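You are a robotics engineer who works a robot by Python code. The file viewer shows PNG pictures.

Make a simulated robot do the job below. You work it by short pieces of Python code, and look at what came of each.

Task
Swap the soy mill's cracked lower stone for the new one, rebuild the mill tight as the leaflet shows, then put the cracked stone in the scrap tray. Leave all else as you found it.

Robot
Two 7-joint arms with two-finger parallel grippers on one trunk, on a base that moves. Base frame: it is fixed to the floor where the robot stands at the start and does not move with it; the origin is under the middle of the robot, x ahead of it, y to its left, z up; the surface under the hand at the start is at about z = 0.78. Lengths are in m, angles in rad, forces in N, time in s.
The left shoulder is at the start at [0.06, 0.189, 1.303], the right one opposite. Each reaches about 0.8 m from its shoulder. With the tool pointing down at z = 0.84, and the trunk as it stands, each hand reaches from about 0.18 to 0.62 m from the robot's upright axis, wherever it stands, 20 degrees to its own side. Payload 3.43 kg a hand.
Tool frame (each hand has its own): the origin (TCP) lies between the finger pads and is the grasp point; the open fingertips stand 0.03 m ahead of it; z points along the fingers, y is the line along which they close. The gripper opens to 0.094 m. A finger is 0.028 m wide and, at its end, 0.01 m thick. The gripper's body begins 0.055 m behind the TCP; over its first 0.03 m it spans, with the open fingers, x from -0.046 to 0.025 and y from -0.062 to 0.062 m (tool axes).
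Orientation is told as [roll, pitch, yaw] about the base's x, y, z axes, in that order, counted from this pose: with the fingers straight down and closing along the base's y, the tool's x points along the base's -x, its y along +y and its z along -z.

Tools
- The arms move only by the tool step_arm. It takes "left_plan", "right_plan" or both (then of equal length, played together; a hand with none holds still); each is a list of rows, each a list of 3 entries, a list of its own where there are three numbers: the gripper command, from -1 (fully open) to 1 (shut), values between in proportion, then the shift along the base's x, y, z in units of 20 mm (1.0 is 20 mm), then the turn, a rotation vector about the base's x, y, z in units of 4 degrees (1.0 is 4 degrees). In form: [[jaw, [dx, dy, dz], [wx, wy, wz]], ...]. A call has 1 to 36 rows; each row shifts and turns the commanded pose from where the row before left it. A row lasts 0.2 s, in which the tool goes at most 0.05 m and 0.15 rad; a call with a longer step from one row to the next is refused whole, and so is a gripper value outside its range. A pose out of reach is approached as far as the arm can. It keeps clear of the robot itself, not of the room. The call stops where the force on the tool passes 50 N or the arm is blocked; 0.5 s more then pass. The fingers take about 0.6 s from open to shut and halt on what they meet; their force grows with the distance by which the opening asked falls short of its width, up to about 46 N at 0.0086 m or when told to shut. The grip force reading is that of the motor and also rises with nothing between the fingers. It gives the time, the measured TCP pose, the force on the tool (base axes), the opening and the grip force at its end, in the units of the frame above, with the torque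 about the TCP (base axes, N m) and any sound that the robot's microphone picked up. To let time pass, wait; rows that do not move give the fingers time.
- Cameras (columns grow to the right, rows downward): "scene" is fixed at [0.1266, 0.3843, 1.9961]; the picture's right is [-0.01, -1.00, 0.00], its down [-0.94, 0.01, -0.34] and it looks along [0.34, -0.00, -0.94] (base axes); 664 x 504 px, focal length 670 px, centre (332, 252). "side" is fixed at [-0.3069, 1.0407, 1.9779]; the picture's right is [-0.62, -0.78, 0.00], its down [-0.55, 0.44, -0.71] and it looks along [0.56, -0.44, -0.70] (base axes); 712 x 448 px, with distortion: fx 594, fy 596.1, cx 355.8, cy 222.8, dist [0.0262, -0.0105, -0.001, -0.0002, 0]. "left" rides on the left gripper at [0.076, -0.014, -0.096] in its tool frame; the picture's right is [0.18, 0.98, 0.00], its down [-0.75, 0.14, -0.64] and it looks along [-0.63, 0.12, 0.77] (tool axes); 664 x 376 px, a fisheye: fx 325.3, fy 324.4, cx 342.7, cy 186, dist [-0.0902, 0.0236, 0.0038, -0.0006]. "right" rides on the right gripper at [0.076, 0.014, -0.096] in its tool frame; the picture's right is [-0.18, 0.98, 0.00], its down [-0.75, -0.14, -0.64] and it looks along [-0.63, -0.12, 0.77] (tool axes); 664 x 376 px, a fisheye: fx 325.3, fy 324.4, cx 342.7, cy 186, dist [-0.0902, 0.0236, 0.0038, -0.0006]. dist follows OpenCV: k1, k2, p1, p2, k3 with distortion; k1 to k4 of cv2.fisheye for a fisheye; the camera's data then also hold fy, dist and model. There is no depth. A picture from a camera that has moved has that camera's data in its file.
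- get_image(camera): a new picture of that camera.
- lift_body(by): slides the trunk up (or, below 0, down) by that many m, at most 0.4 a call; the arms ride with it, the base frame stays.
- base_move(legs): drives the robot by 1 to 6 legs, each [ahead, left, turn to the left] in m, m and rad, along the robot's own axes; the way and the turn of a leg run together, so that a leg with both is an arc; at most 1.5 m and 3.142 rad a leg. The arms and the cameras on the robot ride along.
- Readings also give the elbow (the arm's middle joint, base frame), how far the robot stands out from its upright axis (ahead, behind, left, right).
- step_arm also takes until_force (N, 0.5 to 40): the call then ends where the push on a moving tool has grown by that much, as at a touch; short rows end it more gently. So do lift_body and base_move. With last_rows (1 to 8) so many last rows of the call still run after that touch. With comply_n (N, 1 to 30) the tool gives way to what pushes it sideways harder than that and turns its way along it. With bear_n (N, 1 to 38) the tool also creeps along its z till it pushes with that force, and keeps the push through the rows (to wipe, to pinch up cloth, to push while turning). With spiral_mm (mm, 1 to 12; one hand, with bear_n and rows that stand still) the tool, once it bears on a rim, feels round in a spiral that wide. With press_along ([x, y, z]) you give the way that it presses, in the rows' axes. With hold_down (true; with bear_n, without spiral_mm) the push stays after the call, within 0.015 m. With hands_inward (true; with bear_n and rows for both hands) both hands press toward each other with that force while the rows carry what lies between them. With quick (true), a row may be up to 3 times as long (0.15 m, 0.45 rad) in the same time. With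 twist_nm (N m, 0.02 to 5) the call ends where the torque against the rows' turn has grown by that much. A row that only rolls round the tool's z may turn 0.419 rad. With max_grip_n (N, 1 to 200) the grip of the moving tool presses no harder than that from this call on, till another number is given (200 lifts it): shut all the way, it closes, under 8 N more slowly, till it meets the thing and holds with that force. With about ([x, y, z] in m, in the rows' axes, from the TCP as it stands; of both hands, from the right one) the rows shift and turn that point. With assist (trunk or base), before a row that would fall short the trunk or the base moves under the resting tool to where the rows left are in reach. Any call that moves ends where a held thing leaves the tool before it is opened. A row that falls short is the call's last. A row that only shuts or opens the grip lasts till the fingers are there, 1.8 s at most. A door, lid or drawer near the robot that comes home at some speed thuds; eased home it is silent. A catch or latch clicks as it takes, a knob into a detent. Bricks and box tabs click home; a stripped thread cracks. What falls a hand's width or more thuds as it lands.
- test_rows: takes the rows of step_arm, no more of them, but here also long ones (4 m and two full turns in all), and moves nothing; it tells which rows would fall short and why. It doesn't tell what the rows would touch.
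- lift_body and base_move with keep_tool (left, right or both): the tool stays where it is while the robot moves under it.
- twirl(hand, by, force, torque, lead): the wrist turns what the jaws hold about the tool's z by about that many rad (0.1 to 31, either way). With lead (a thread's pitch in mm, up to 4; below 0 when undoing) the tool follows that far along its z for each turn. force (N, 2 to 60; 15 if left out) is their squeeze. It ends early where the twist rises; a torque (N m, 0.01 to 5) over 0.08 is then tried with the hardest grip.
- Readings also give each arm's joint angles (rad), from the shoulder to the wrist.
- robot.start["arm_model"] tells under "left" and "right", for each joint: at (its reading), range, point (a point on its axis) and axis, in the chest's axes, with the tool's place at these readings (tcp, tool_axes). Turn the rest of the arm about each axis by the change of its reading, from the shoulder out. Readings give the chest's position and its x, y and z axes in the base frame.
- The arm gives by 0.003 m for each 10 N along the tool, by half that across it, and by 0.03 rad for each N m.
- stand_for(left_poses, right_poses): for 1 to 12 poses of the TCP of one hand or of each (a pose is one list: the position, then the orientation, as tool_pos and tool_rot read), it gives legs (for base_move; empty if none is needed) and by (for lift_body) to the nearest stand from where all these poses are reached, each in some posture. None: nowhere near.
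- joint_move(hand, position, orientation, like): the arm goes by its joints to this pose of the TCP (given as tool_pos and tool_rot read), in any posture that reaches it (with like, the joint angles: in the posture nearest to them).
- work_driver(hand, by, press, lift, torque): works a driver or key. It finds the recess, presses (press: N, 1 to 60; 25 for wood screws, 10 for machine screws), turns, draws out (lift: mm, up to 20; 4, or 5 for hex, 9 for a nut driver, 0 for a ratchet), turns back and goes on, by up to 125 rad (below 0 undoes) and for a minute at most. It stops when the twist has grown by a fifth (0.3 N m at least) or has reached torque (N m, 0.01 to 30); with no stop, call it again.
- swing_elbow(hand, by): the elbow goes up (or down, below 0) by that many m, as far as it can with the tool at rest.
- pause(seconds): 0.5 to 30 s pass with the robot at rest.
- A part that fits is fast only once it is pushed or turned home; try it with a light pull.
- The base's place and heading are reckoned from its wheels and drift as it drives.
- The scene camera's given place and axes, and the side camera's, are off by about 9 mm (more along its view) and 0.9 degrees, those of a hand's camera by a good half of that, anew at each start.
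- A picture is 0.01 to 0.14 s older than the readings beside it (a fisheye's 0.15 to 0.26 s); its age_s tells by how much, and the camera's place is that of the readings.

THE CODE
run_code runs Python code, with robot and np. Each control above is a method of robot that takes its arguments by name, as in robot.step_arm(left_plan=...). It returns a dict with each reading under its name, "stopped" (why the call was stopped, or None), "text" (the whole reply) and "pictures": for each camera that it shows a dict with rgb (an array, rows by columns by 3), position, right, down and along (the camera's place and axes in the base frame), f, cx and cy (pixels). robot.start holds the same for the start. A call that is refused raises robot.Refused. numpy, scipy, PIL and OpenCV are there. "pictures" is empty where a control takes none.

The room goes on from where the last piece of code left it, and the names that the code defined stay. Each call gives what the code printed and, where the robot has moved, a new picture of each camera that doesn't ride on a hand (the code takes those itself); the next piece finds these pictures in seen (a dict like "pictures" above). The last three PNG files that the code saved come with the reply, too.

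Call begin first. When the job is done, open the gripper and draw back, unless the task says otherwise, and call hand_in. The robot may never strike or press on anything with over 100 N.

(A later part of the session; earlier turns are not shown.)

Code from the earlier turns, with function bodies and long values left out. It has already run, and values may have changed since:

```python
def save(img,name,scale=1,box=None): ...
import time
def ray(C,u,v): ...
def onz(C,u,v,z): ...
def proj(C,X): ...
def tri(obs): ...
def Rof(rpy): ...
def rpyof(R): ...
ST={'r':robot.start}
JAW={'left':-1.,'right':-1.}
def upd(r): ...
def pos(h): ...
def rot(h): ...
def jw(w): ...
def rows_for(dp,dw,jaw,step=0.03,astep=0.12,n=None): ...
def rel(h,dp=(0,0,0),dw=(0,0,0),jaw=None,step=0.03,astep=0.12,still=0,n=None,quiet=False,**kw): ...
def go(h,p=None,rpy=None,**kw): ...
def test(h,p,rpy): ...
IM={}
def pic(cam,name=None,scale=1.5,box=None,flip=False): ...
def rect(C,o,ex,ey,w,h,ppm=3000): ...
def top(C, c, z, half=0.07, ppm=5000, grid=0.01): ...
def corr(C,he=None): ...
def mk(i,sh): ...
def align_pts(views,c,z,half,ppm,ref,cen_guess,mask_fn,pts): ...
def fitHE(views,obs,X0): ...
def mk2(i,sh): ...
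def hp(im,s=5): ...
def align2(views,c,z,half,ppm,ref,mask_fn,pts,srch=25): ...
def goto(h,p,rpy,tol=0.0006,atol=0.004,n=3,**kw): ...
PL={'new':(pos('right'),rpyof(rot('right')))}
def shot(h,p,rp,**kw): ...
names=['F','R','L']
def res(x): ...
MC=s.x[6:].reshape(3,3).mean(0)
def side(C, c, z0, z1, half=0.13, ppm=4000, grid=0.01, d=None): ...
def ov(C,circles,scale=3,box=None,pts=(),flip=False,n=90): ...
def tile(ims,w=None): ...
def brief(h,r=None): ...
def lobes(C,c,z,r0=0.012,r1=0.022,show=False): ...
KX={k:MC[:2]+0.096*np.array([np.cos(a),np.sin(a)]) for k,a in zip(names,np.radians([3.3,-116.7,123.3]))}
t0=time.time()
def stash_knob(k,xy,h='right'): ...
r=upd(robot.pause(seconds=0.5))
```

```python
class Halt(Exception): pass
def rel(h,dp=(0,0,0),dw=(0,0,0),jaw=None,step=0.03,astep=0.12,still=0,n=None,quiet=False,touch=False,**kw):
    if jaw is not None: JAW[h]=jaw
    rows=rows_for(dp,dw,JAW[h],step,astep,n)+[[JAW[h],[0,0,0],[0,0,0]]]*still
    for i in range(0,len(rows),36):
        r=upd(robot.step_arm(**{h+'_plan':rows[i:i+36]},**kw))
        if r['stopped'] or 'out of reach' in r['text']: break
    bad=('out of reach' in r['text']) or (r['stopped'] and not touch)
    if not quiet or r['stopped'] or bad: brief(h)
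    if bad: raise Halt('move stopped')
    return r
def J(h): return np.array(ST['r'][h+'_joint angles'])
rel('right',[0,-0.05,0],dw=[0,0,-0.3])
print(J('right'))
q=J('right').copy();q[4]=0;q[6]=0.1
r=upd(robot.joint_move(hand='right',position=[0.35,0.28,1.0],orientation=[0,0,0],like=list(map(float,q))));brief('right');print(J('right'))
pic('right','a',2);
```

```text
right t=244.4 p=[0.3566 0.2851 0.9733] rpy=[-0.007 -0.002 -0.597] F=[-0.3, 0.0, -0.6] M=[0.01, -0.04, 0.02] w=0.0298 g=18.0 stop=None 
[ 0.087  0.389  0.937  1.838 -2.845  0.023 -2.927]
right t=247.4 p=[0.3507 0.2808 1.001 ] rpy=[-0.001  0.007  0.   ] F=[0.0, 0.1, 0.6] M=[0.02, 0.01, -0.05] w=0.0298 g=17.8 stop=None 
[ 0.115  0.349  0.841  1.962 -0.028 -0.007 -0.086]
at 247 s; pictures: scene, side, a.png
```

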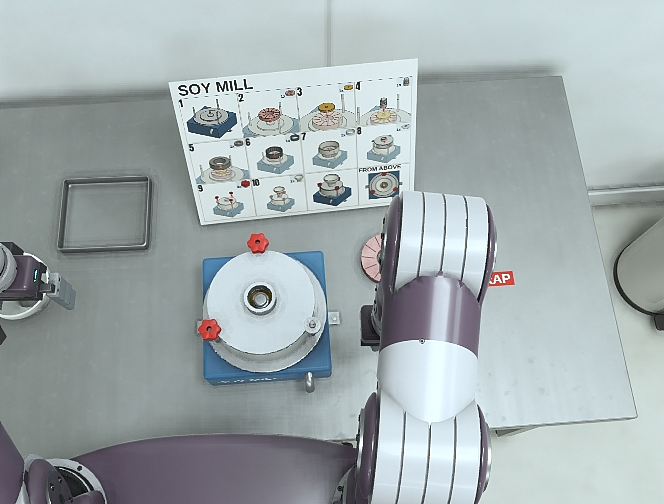

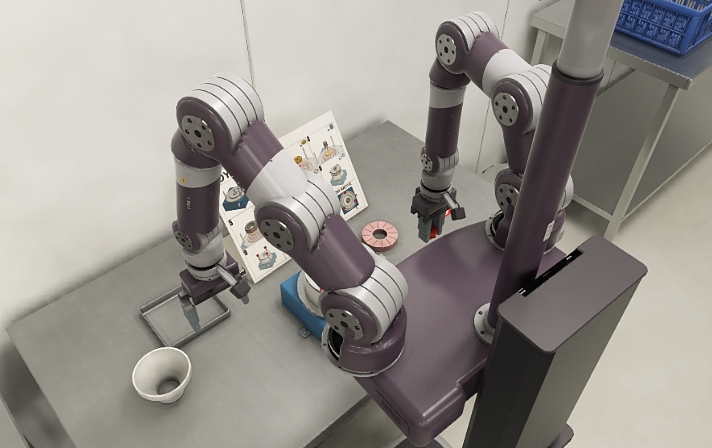

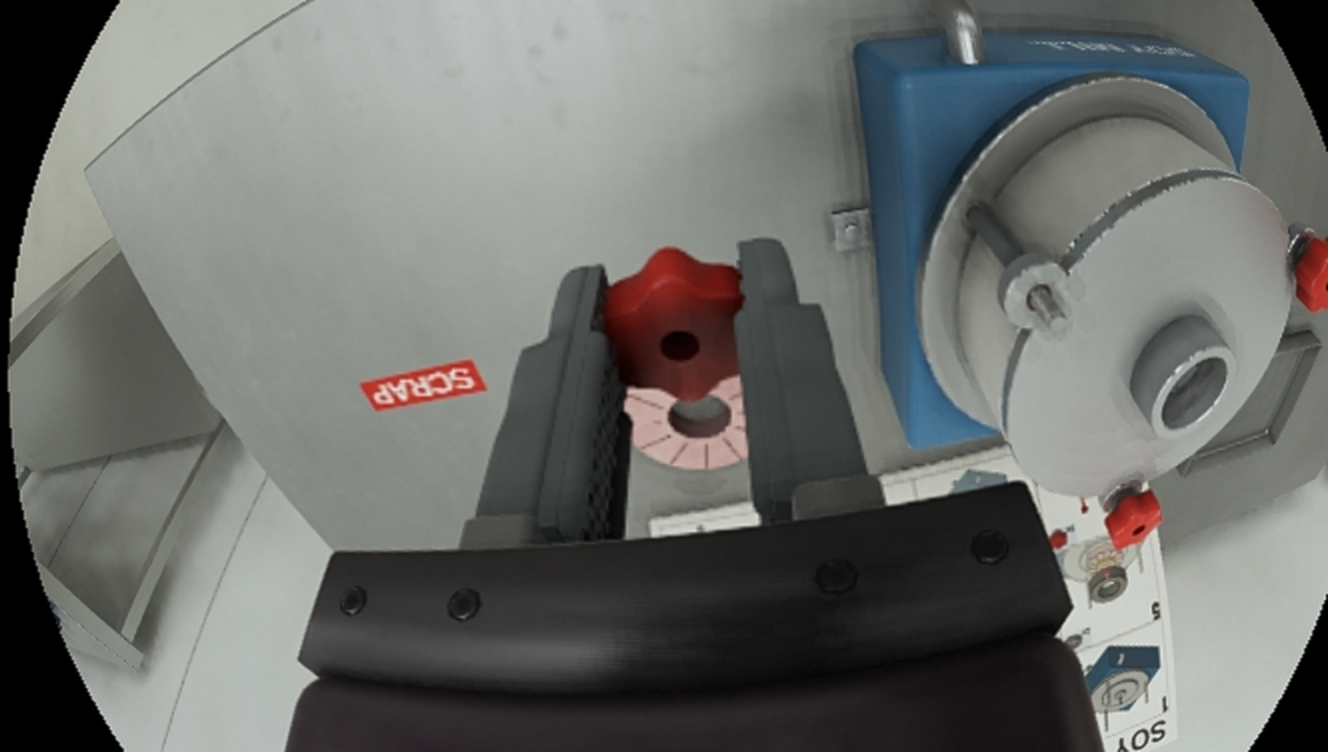

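```python
def unwind(h,p=None,rp=(0,0,0)):
    q=J(h).copy()
    if abs(q[4])>0.6 or abs(q[6])>2.0 or p is not None:
        q[4]=0;q[6]=0
        p=pos(h) if p is None else p
        r=upd(robot.joint_move(hand=h,position=list(map(float,p)),orientation=list(map(float,rp)),like=list(map(float,q))))
        if r['stopped']: brief(h);raise Halt('joint_move')
def put_knob(k,xy,h='right'):
    go(h,[*xy,0.99],[0,0,0],quiet=True)
    goto(h,[*xy,0.830],[0,0,0],step=0.025)
    r=rel(h,[0,0,-0.022],step=0.002,until_force=2.5,touch=True)
    if not r['stopped']: raise Halt('no touch')
    rel(h,jaw=jw(0.046),still=3)
    PL['k'+k]=(pos(h),rpyof(rot(h)))
    rel(h,[0,0,0.04],step=0.01,quiet=True)
    pic(h,'k'+k+'_tab',1.5)
    go(h,[*xy,1.02],[0,0,0],quiet=True)
def undo_knob(k,h='right',yaw=-0.466-np.pi/3):
    go(h,[*KX[k],1.02],[0,0,yaw],quiet=True,jaw=jw(0.048))
    goto(h,[*KX[k],0.995],[0,0,yaw])
    goto(h,[*KX[k],0.969],[0,0,yaw],step=0.005,until_force=5)
    rel(h,jaw=1,still=3,max_grip_n=45)
    PL['k'+k+'_in']=(pos(h),rpyof(rot(h)))
    for i in range(3): rel(h,dw=[0,0,0.06],still=2)
    rel(h,dw=[0,0,0.8],still=2)
    r=upd(robot.twirl(hand=h,by=-31,force=15,lead=-1.25));brief(h);print(J(h))
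    JAW[h]=1
    PL['k'+k+'_off']=(pos(h),rpyof(rot(h)))
    pic(h,'k'+k+'_off',1.5)
put_knob('R',[0.33,0.285])
undo_knob('F')
```

```text
right t=252.8 p=[0.329  0.2849 0.8315] rpy=[0.    0.004 0.002] F=[0.0, 0.6, -0.7] M=[0.02, 0.01, 0.04] w=0.0298 g=17.6 stop=None 
right t=255.2 p=[0.3296 0.2847 0.8144] rpy=[ 0.001 -0.002 -0.006] F=[0.6, -0.3, -0.2] M=[-0.01, -0.01, -0.04] w=0.0298 g=17.3 stop=stopped in row 10 (right hand): FORCE 
right t=256.4 p=[0.3285 0.2837 0.8142] rpy=[ 0.001 -0.002 -0.006] F=[0.1, -0.3, -0.8] M=[0.0, 0.02, -0.05] w=0.0455 g=0.2 stop=None 
right t=265.5 p=[0.5261 0.4876 0.9951] rpy=[ 0.001 -0.004 -1.511] F=[-0.5, -0.1, 0.2] M=[0.02, 0.01, -0.03] w=0.0479 g=0.0 stop=None 
right t=268.7 p=[0.5243 0.489  0.9705] rpy=[ 0.     0.004 -1.512] F=[0.2, -1.1, -0.2] M=[-0.01, 0.01, 0.0] w=0.0479 g=0.0 stop=None 
right t=270.3 p=[0.5246 0.489  0.9705] rpy=[ 0.004  0.002 -1.511] F=[-0.6, -0.6, 0.3] M=[0.05, -0.07, -0.04] w=0.0292 g=45.4 stop=None 
right t=271.0 p=[0.5246 0.489  0.9705] rpy=[ 0.003 -0.001 -1.458] F=[-0.1, 1.1, 0.3] M=[0.04, -0.05, -0.12] w=0.0292 g=45.8 stop=None 
right t=271.7 p=[0.5247 0.489  0.9705] rpy=[ 0.005  0.001 -1.398] F=[0.4, -3.2, 0.3] M=[0.04, -0.03, -0.12] w=0.0292 g=46.0 stop=None 
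right t=272.4 p=[0.5247 0.489  0.9706] rpy=[ 0.002 -0.001 -1.338] F=[-0.1, -0.8, 0.5] M=[0.03, 0.0, -0.02] w=0.0292 g=46.0 stop=None 
right t=274.3 p=[0.5238 0.4885 0.9695] rpy=[ 0.004 -0.001 -0.532] F=[3.1, 0.1, 0.5] M=[0.02, -0.02, -0.01] w=0.0292 g=45.6 stop=None 
right t=335.9 p=[0.5252 0.4894 0.9726] rpy=[ 0.01  -0.003  2.97 ] F=[-0.9, 0.0, 0.7] M=[-0.01, -0.02, -0.01] w=0.0461 g=0.1 stop=None fingers rolled: -16.057 | strokes: 6
[-0.408  0.895  0.525  1.173 -0.012  0.559 -2.548]
at 336 s; pictures: scene, side, kR_tab.png, kF_off.png
```

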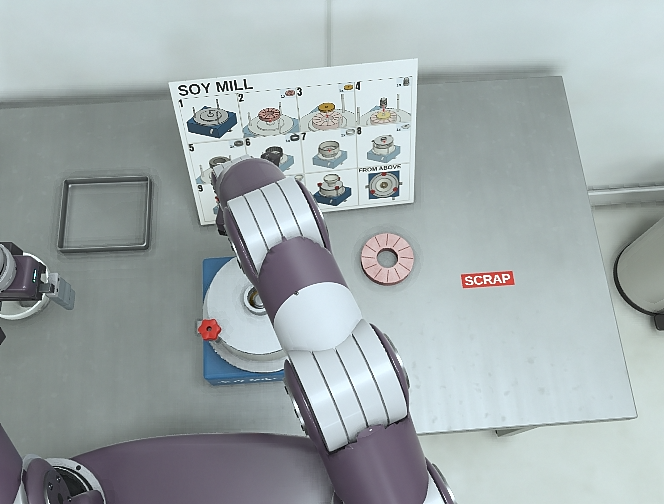

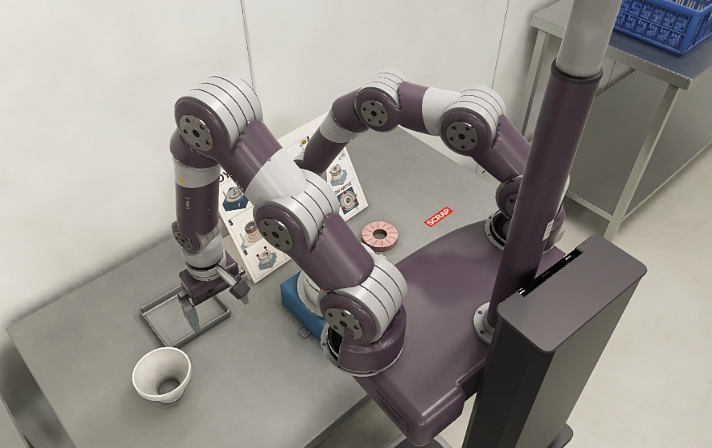

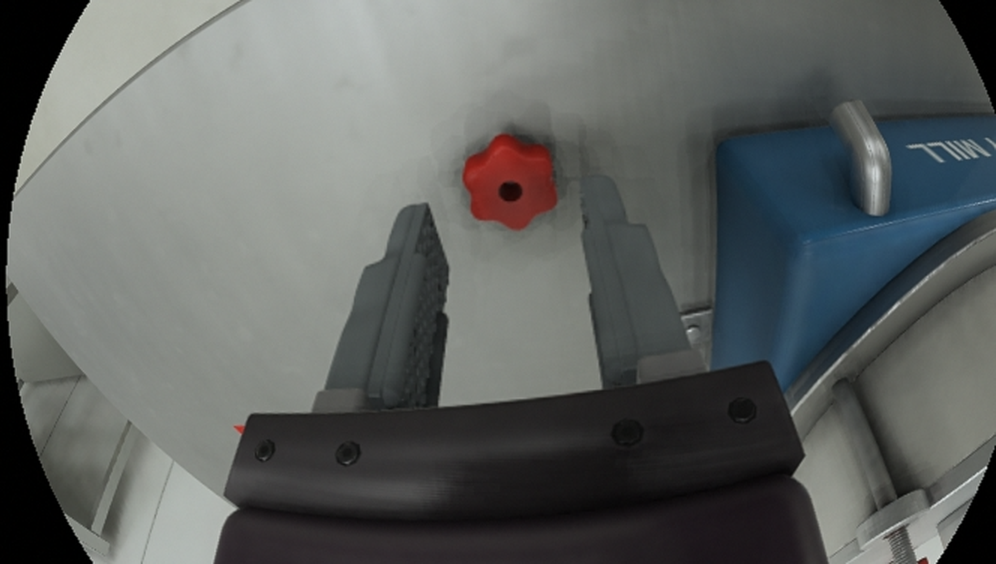

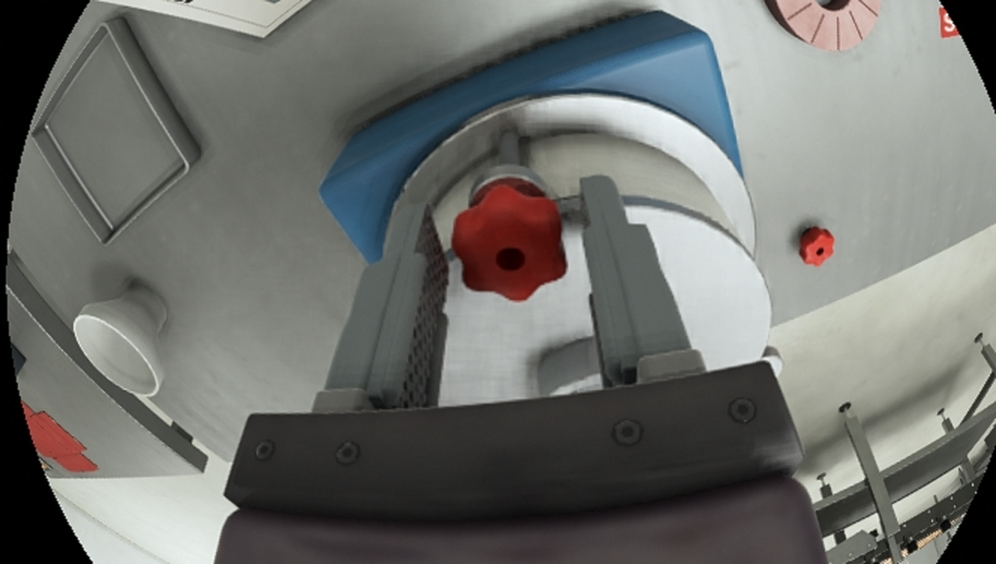

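```python
JAW['right']=jw(0.046)
rel('right',dw=[0,0,-np.pi*4/3],astep=0.14)
r=upd(robot.twirl(hand='right',by=-12,force=15,lead=-1.25));brief('right');print(J('right'))
pic('right','a',1.5);
```

```text
right t=342.3 p=[0.5229 0.4899 0.9733] rpy=[ 0.008 -0.006 -1.224] F=[0.5, -0.1, 0.3] M=[-0.02, -0.01, 0.02] w=0.0461 g=0.0 stop=None 
right t=351.8 p=[0.5241 0.4895 0.9787] rpy=[-0.003  0.005  2.973] F=[-0.1, 0.4, 0.0] M=[0.0, -0.02, 0.01] w=0.0298 g=12.7 stop=it has come off its thread and is still held fingers rolled: -4.189 | strokes: 2 | stopped: it has come off its thread and is still held
[-0.407  0.878  0.518  1.201 -0.003  0.538 -2.564]
at 352 s; pictures: scene, side, a.png
```

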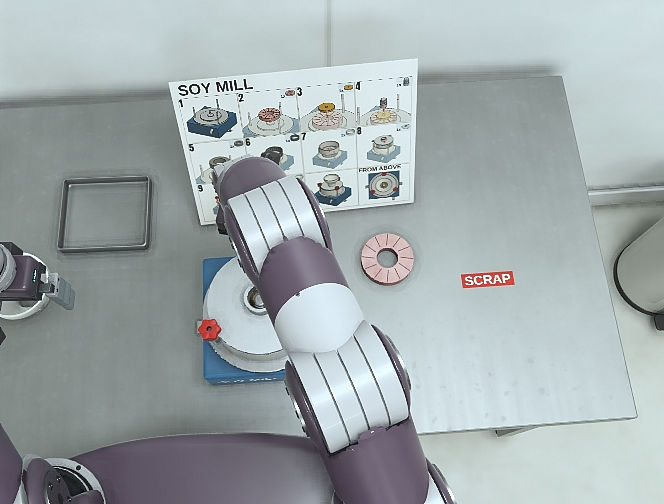

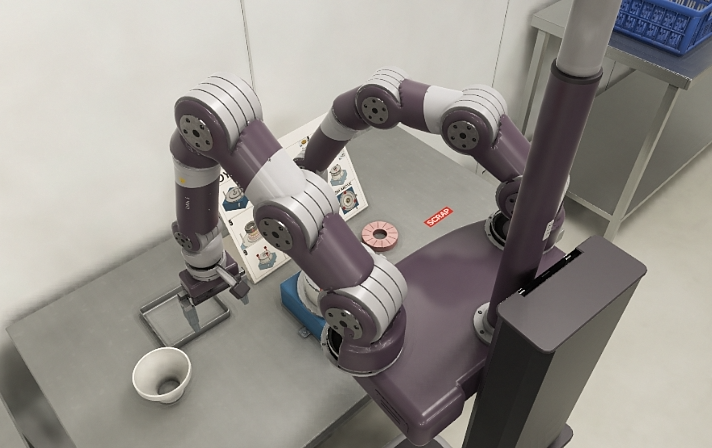

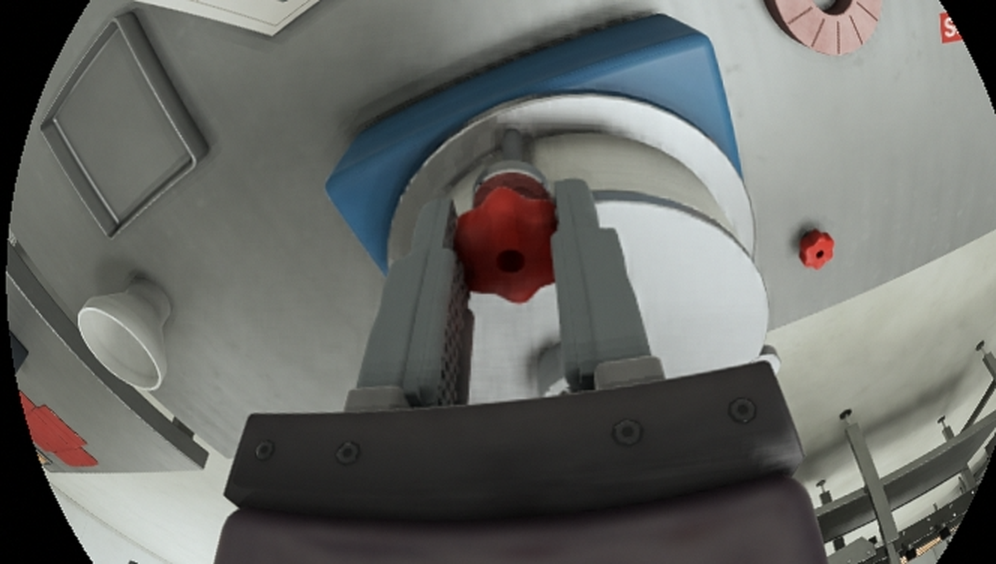

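```python
def lift_knob(k,h='right'):
    JAW[h]=1
    PL['k'+k+'_off']=(pos(h),rpyof(rot(h)))
    rel(h,[0,0,0.02],step=0.003,until_force=6,max_grip_n=20)
    rel(h,[0,0,0.025],step=0.015,quiet=True)
    print(J(h))
lift_knob('F')
rel('right',dw=[0,0,-2.97],astep=0.14);print(J('right'))
put_knob('F',[0.385,0.285])
undo_knob('L')
```

```text
right t=353.5 p=[0.5251 0.4887 0.9992] rpy=[-0.001  0.005  2.973] F=[0.2, -0.7, 0.0] M=[0.01, 0.0, 0.02] w=0.0294 g=17.4 stop=None 
[-0.408  0.761  0.504  1.269 -0.003  0.602 -2.56 ]
right t=359.2 p=[0.5243 0.4898 1.0248] rpy=[-0.007  0.008  0.008] F=[0.2, -1.2, -0.5] M=[-0.02, 0.02, 0.01] w=0.0294 g=18.5 stop=None 
[-0.408  0.768  0.501  1.253 -0.005  0.627  0.407]
right t=365.3 p=[0.3846 0.285  0.83  ] rpy=[-0.002  0.001 -0.007] F=[-0.1, -0.3, 0.5] M=[0.0, -0.03, 0.0] w=0.0294 g=17.7 stop=None 
right t=367.7 p=[0.3835 0.2857 0.8149] rpy=[ 0.     0.001 -0.007] F=[0.6, -0.5, -0.1] M=[0.0, 0.01, -0.02] w=0.0294 g=17.8 stop=stopped in row 9 (right hand): FORCE 
right t=368.8 p=[0.3842 0.2859 0.814 ] rpy=[ 0.     0.001 -0.007] F=[-0.4, 0.1, -0.5] M=[0.0, 0.0, 0.0] w=0.0457 g=0.0 stop=None 
right t=378.4 p=[0.3761 0.5648 0.9952] rpy=[ 0.002 -0.008 -1.509] F=[-0.6, 0.5, 0.3] M=[0.01, -0.02, -0.03] w=0.0478 g=0.0 stop=None 
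right t=381.7 p=[0.3775 0.5638 0.9691] rpy=[-0.002  0.    -1.514] F=[-1.0, -0.6, -0.2] M=[0.0, 0.02, 0.01] w=0.0478 g=0.2 stop=None 
right t=382.9 p=[0.3777 0.5638 0.9693] rpy=[-0.002  0.    -1.514] F=[0.4, -0.1, -0.6] M=[0.06, -0.01, 0.03] w=0.0293 g=45.5 stop=None 
right t=383.6 p=[0.3776 0.5638 0.9693] rpy=[ 0.    -0.001 -1.455] F=[-0.5, -0.4, 0.1] M=[0.04, -0.03, -0.13] w=0.0293 g=45.8 stop=None 
right t=384.3 p=[0.3776 0.5638 0.9693] rpy=[-0.001 -0.001 -1.395] F=[-0.3, 0.1, -0.9] M=[0.04, -0.03, -0.07] w=0.0293 g=46.2 stop=None 
right t=385.0 p=[0.3775 0.5638 0.9693] rpy=[-0.001 -0.001 -1.335] F=[0.7, 0.1, 0.2] M=[0.0, -0.04, -0.06] w=0.0293 g=46.3 stop=None 
right t=386.9 p=[0.3763 0.5627 0.9691] rpy=[-0.001 -0.001 -0.53 ] F=[-4.0, -0.8, -0.1] M=[0.09, -0.03, -0.04] w=0.0293 g=45.8 stop=None 
right t=448.4 p=[0.3783 0.5627 0.972 ] rpy=[ 0.013  0.003 -2.788] F=[0.6, 0.7, 1.2] M=[-0.01, 0.01, 0.01] w=0.046 g=0.1 stop=None fingers rolled: -16.581 | strokes: 6
[-0.754  0.82   0.424  1.674 -0.049  0.225 -2.691]
at 448 s; pictures: scene, side, kF_tab.png, kL_off.png
```

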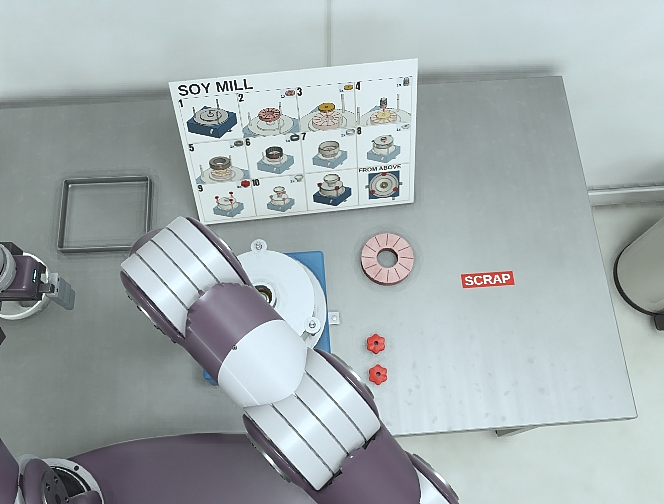

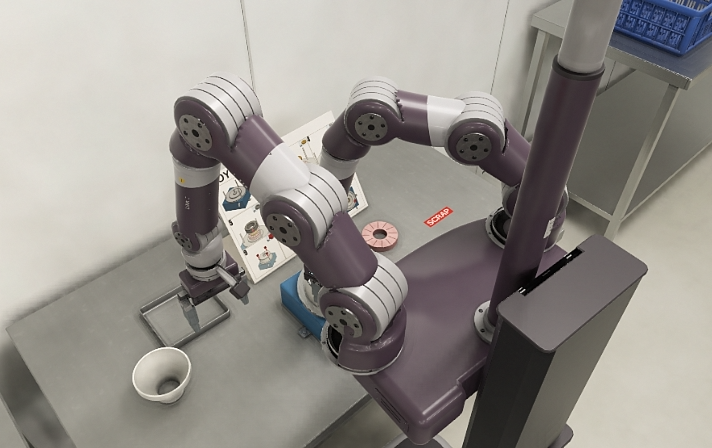

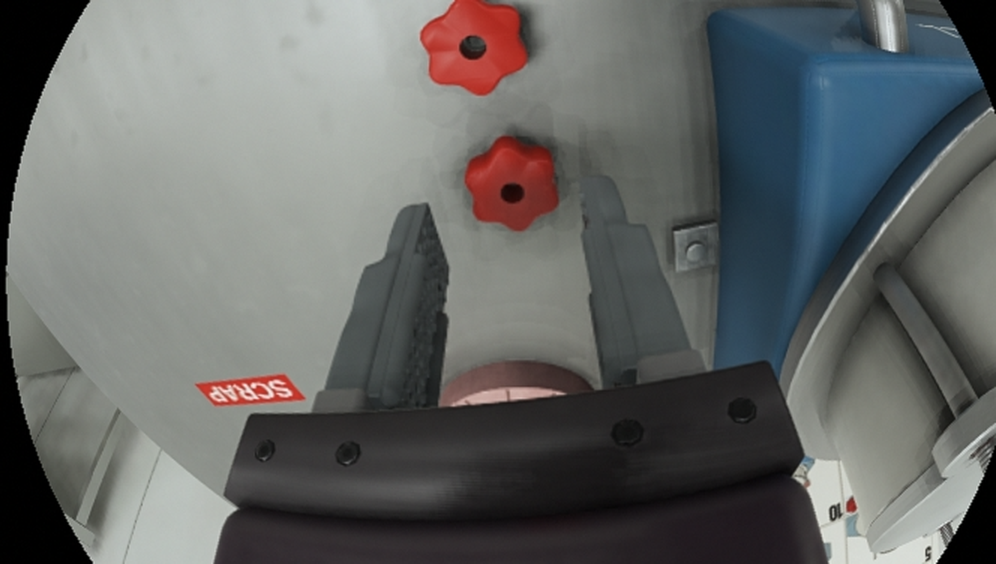

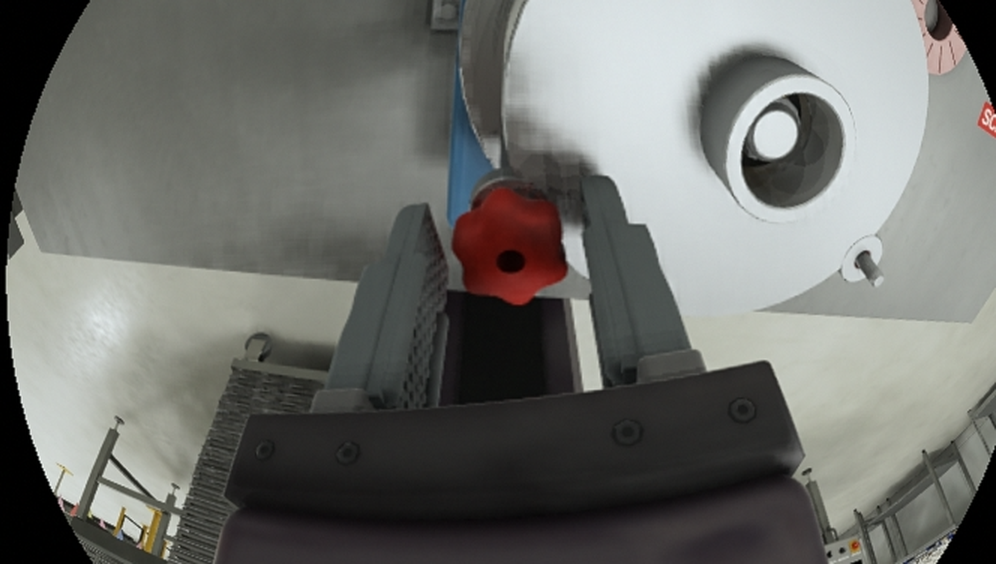

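```python
JAW['right']=jw(0.046)
rel('right',dw=[0,0,-np.pi*4/3],astep=0.14)
r=upd(robot.twirl(hand='right',by=-12,force=15,lead=-1.25));brief('right');print(J('right'))
if not (r['stopped'] and 'come off' in r['stopped']): raise Halt('not off')
lift_knob('L')
def yaw_unwrapped(h):
    q=J(h); sg=1 if h=='left' else -1
    y=rpyof(rot(h))[2]; est=sg*(q[0]+q[4]+q[6])
    return y+2*np.pi*np.round((est-y)/(2*np.pi))
y=yaw_unwrapped('right');print(y)
rel('right',dw=[0,0,-y],astep=0.14);print(J('right'))
put_knob('L',[0.44,0.285])
print(J('right'))
```

```text
right t=454.8 p=[0.3785 0.5628 0.9724] rpy=[ 0.005  0.006 -0.7  ] F=[1.1, -0.6, 0.4] M=[-0.02, -0.01, 0.01] w=0.046 g=0.0 stop=None 
right t=464.3 p=[0.3771 0.5617 0.9782] rpy=[-0.007  0.002 -2.96 ] F=[-0.3, 0.2, -1.5] M=[-0.02, 0.01, -0.01] w=0.03 g=13.4 stop=it has come off its thread and is still held fingers rolled: -4.014 | strokes: 2 | stopped: it has come off its thread and is still held
[-0.745  0.742  0.532  1.621  0.023  0.237 -2.599]
right t=466.2 p=[0.3781 0.5623 0.9993] rpy=[-0.006  0.002 -2.96 ] F=[-0.2, 0.0, 0.6] M=[0.01, 0.01, -0.02] w=0.0296 g=17.5 stop=None 
[-0.745  0.618  0.504  1.695  0.017  0.318 -2.594]
3.3231853071795863
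right t=472.2 p=[0.3769 0.56   1.0255] rpy=[-0.004  0.007  0.003] F=[1.1, -0.1, 0.2] M=[-0.04, 0.03, 0.02] w=0.0296 g=17.9 stop=None 
[-0.747  0.602  0.538  1.66   0.003  0.349  0.744]
right t=478.0 p=[0.4399 0.2848 0.8301] rpy=[0.001 0.001 0.001] F=[0.4, -0.1, -0.2] M=[0.01, 0.03, 0.02] w=0.0296 g=17.3 stop=None 
right t=480.3 p=[0.4393 0.284  0.8152] rpy=[0.001 0.001 0.001] F=[0.9, 0.6, 0.0] M=[-0.05, 0.01, 0.03] w=0.0296 g=17.6 stop=stopped in row 9 (right hand): FORCE 
right t=481.4 p=[0.4392 0.2843 0.8154] rpy=[0.001 0.002 0.001] F=[-0.4, -0.2, 1.2] M=[-0.03, 0.01, 0.01] w=0.0459 g=0.0 stop=None 
[ 0.072  0.489  0.658  1.751 -0.002  0.239 -0.061]
at 484 s; pictures: scene, side, kL_tab.png
```

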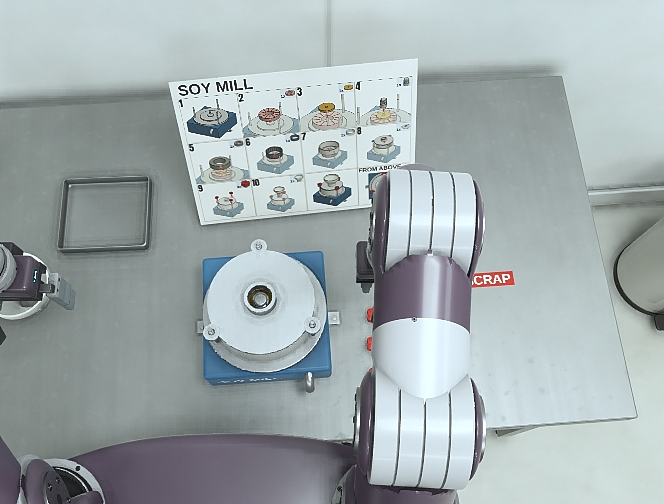

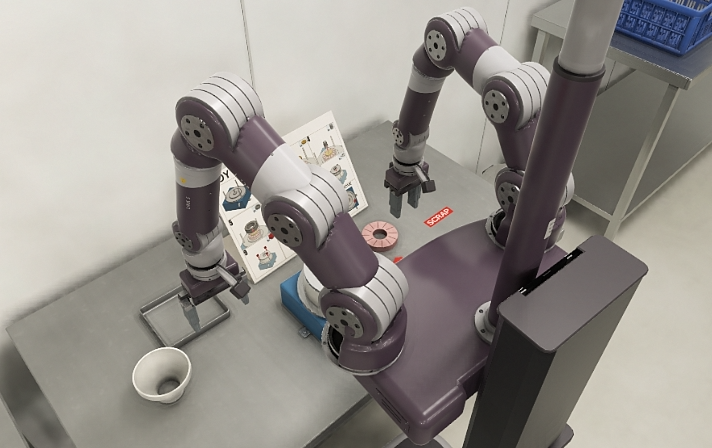

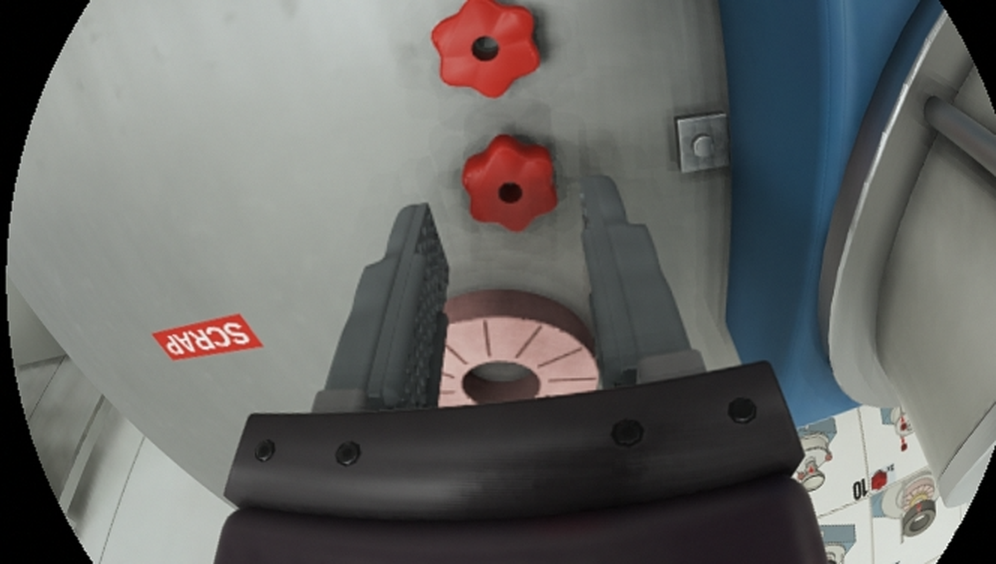

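```python
go('right',[0.38,0.20,1.03],[0,0,0],quiet=True)
A=shot('left',[0.39,0.483,1.09],[0,0,0]);B=shot('left',[0.43,0.53,1.07],[0,0,-1.57])
IM['lidA']=A;IM['lidB']=B
cs=[(MC,0.934,0.090),(MC,0.954,0.0255),(MC,0.954,0.020)]+[(KX[k],0.934,0.006) for k in names]+[(KX[k],0.948,0.004) for k in names]
save(tile([ov(A,cs,flip=True,n=40),ov(B,cs,flip=True,n=40)]),'a.png')
go('left',[*MC[:2],1.03],[0,0,0],quiet=True,jaw=jw(0.07))
goto('left',[*MC[:2],0.995],[0,0,0])
rel('left',[0,0,-0.036],step=0.003,until_force=4,touch=True)
```

```text
left t=498.4 p=[0.4314 0.4838 0.994 ] rpy=[-0.005 -0.002  0.004] F=[-0.4, -0.1, -0.2] M=[0.0, 0.0, 0.04] w=0.0697 g=0.0 stop=None 
left t=501.3 p=[0.4325 0.4843 0.9643] rpy=[-0.005 -0.002  0.004] F=[0.1, -0.1, 0.4] M=[-0.02, 0.03, 0.02] w=0.0697 g=0.0 stop=stopped in row 12 (left hand): FORCE
at 501 s; pictures: scene, side, a.png
```

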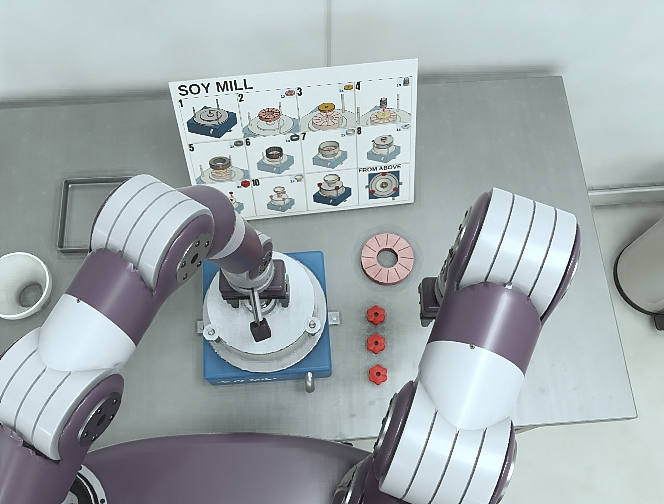

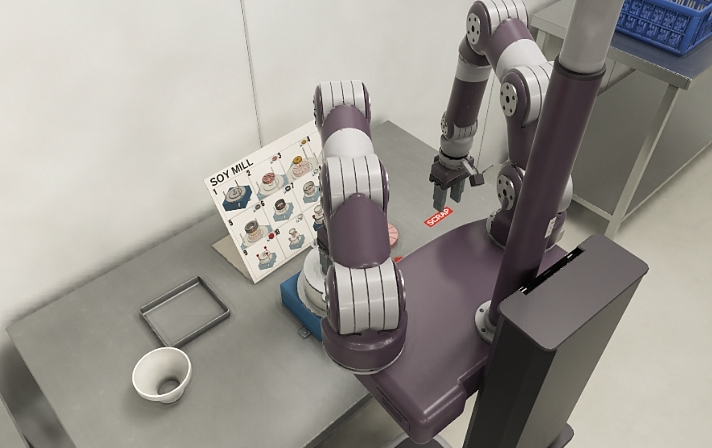

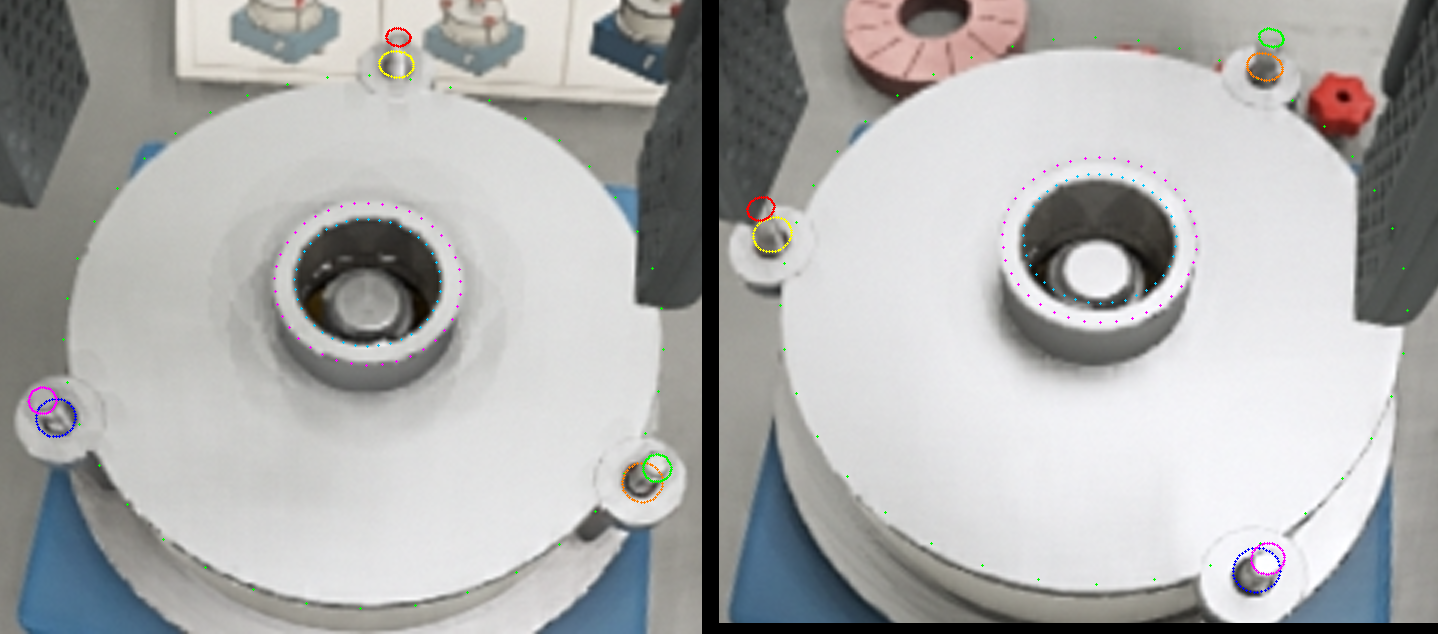

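```python
goto('left',[*MC[:2],0.967],[0,0,0],still=1)
rel('left',jaw=1,still=3,max_grip_n=45)
PL['lid_in']=(pos('left'),rpyof(rot('left')))
IM['lid_in']=pic('left')
rel('left',[0,0,0.01],step=0.002,until_force=14,still=2)
rel('left',[0,0,0.025],step=0.003,until_force=8,still=2)
pic('left','lid_hold',2);
```

```text
left t=503.7 p=[0.4311 0.4837 0.9666] rpy=[-0.002 -0.005 -0.003] F=[-0.1, -0.3, -0.2] M=[-0.03, 0.0, -0.02] w=0.0697 g=0.0 stop=None 
left t=504.9 p=[0.4311 0.4838 0.9666] rpy=[ 0.    -0.003 -0.005] F=[0.3, 0.8, 1.7] M=[0.8, 0.05, -0.02] w=0.0517 g=46.4 stop=None 
left t=506.5 p=[0.4307 0.4834 0.9754] rpy=[ 0.    -0.003 -0.003] F=[-0.3, 0.2, -5.9] M=[0.03, -0.02, 0.02] w=0.0517 g=46.0 stop=None 
left t=509.1 p=[0.4309 0.4843 1.0014] rpy=[ 0.    -0.003 -0.003] F=[0.2, 0.1, -5.9] M=[0.01, -0.01, -0.01] w=0.0517 g=45.6 stop=None
at 509 s; pictures: scene, side, lid_hold.png
```

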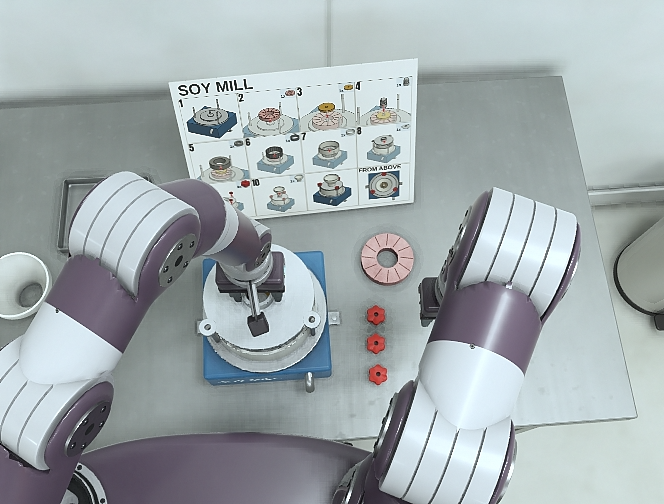

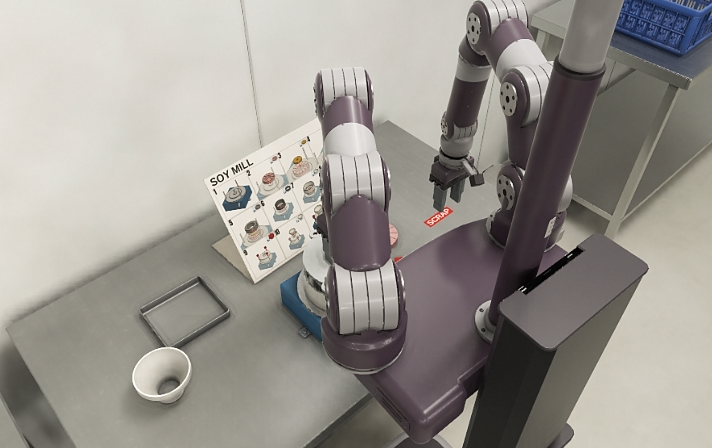

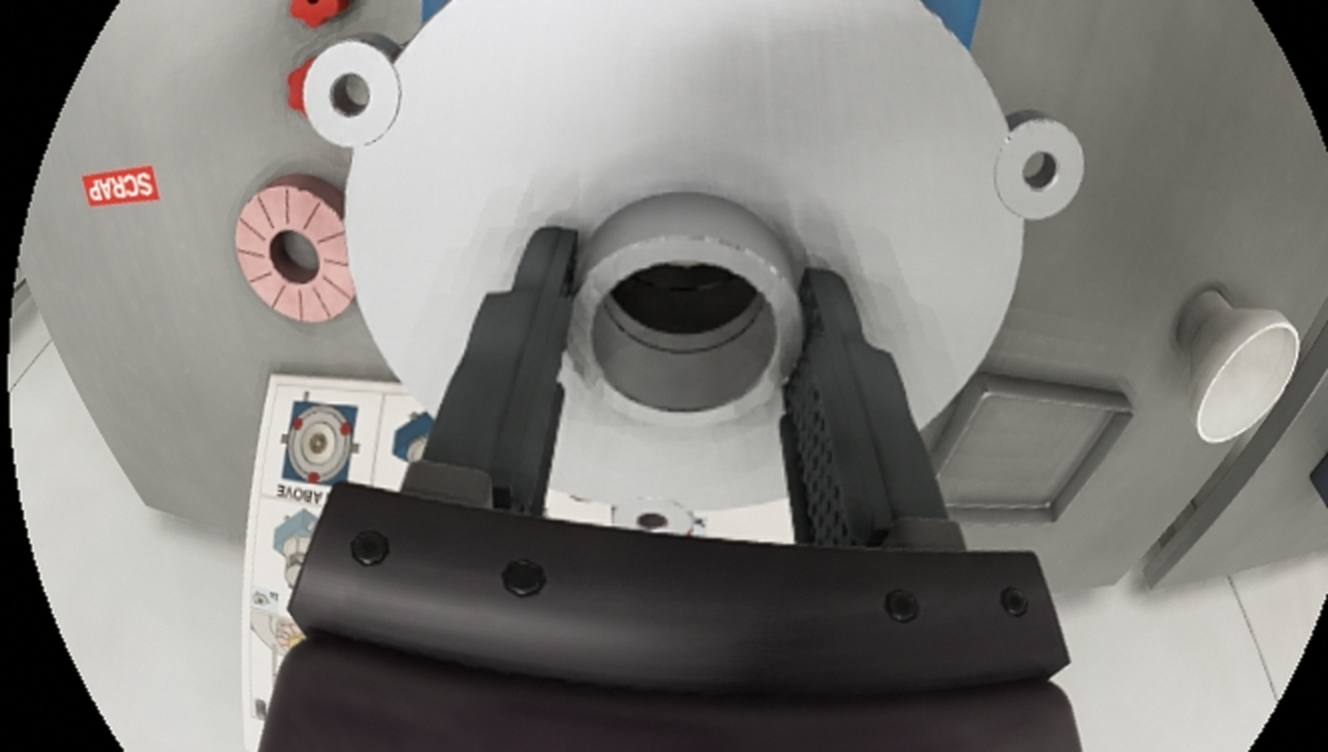

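```python
rel('left',[0,0,0.04],step=0.01)
C=shot('right',[0.40,0.28,0.99],[0,-0.9,1.2]);IM['s2']=C
save(side(corr(C),MC,0.84,1.06),'a.png')
go('right',[0.38,0.20,1.03],[0,0,0],quiet=True)
```

```text
left t=510.4 p=[0.4298 0.4846 1.0411] rpy=[ 0.002 -0.002 -0.002] F=[-0.4, 0.0, -5.1] M=[-0.03, 0.03, 0.02] w=0.0517 g=45.7 stop=None
at 518 s; pictures: scene, side, a.png
```

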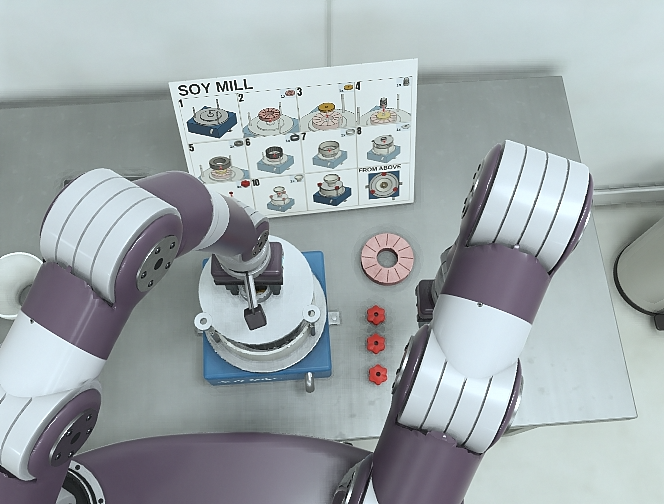

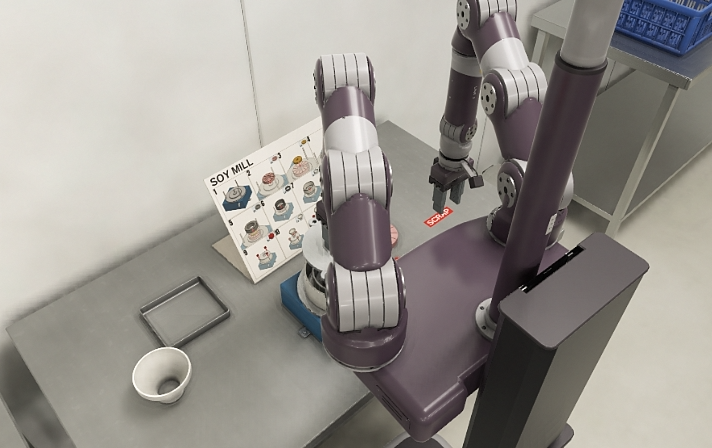

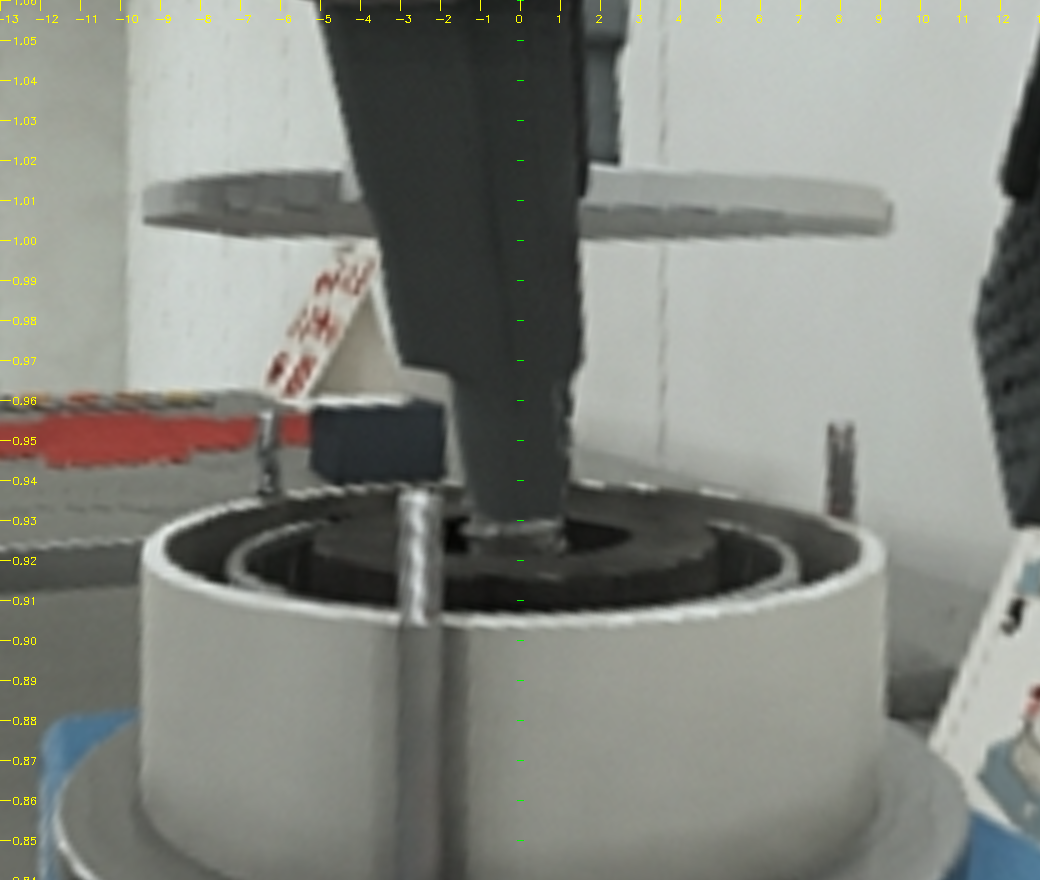

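```python
go('left',[0.445,0.745,1.04],[0,0,0],step=0.02,quiet=True)
goto('left',[0.445,0.745,0.835],[0,0,0],step=0.02)
IM['lid_pre']=pic('left')
r=rel('left',[0,0,-0.022],step=0.002,until_force=5,touch=True)
if not r['stopped']: raise Halt('no touch')
rel('left',jaw=jw(0.07),still=3)
PL['lid']=(pos('left'),rpyof(rot('left')))
IM['lid_rel']=pic('left')
rel('left',[0,0,0.04],step=0.01,quiet=True)
go('left',[0.44,0.72,1.05],[0,0,0],quiet=True,jaw=-1)
A=shot('left',[0.42,0.483,1.07],[0,0,0]);B=shot('left',[0.43,0.51,1.07],[0,0,-1.57])
IM['oA']=A;IM['oB']=B
save(tile([top(corr(A),MC,0.926,0.11,4000),top(corr(B),MC,0.926,0.11,4000)]),'a.png')
```

```text
left t=526.3 p=[0.4455 0.7448 0.8365] rpy=[0.001 0.004 0.001] F=[0.4, 0.1, -5.8] M=[-0.01, 0.01, 0.04] w=0.0517 g=45.9 stop=None 
left t=528.8 p=[0.4457 0.7457 0.8213] rpy=[0.001 0.004 0.001] F=[0.2, 0.1, -6.5] M=[-0.01, 0.0, 0.02] w=0.0517 g=45.8 stop=stopped in row 10 (left hand): FORCE 
left t=529.9 p=[0.4457 0.7455 0.8211] rpy=[0.002 0.007 0.001] F=[0.0, 0.4, 0.2] M=[-0.01, -0.02, 0.02] w=0.0704 g=0.1 stop=None
at 540 s; pictures: scene, side, a.png
```

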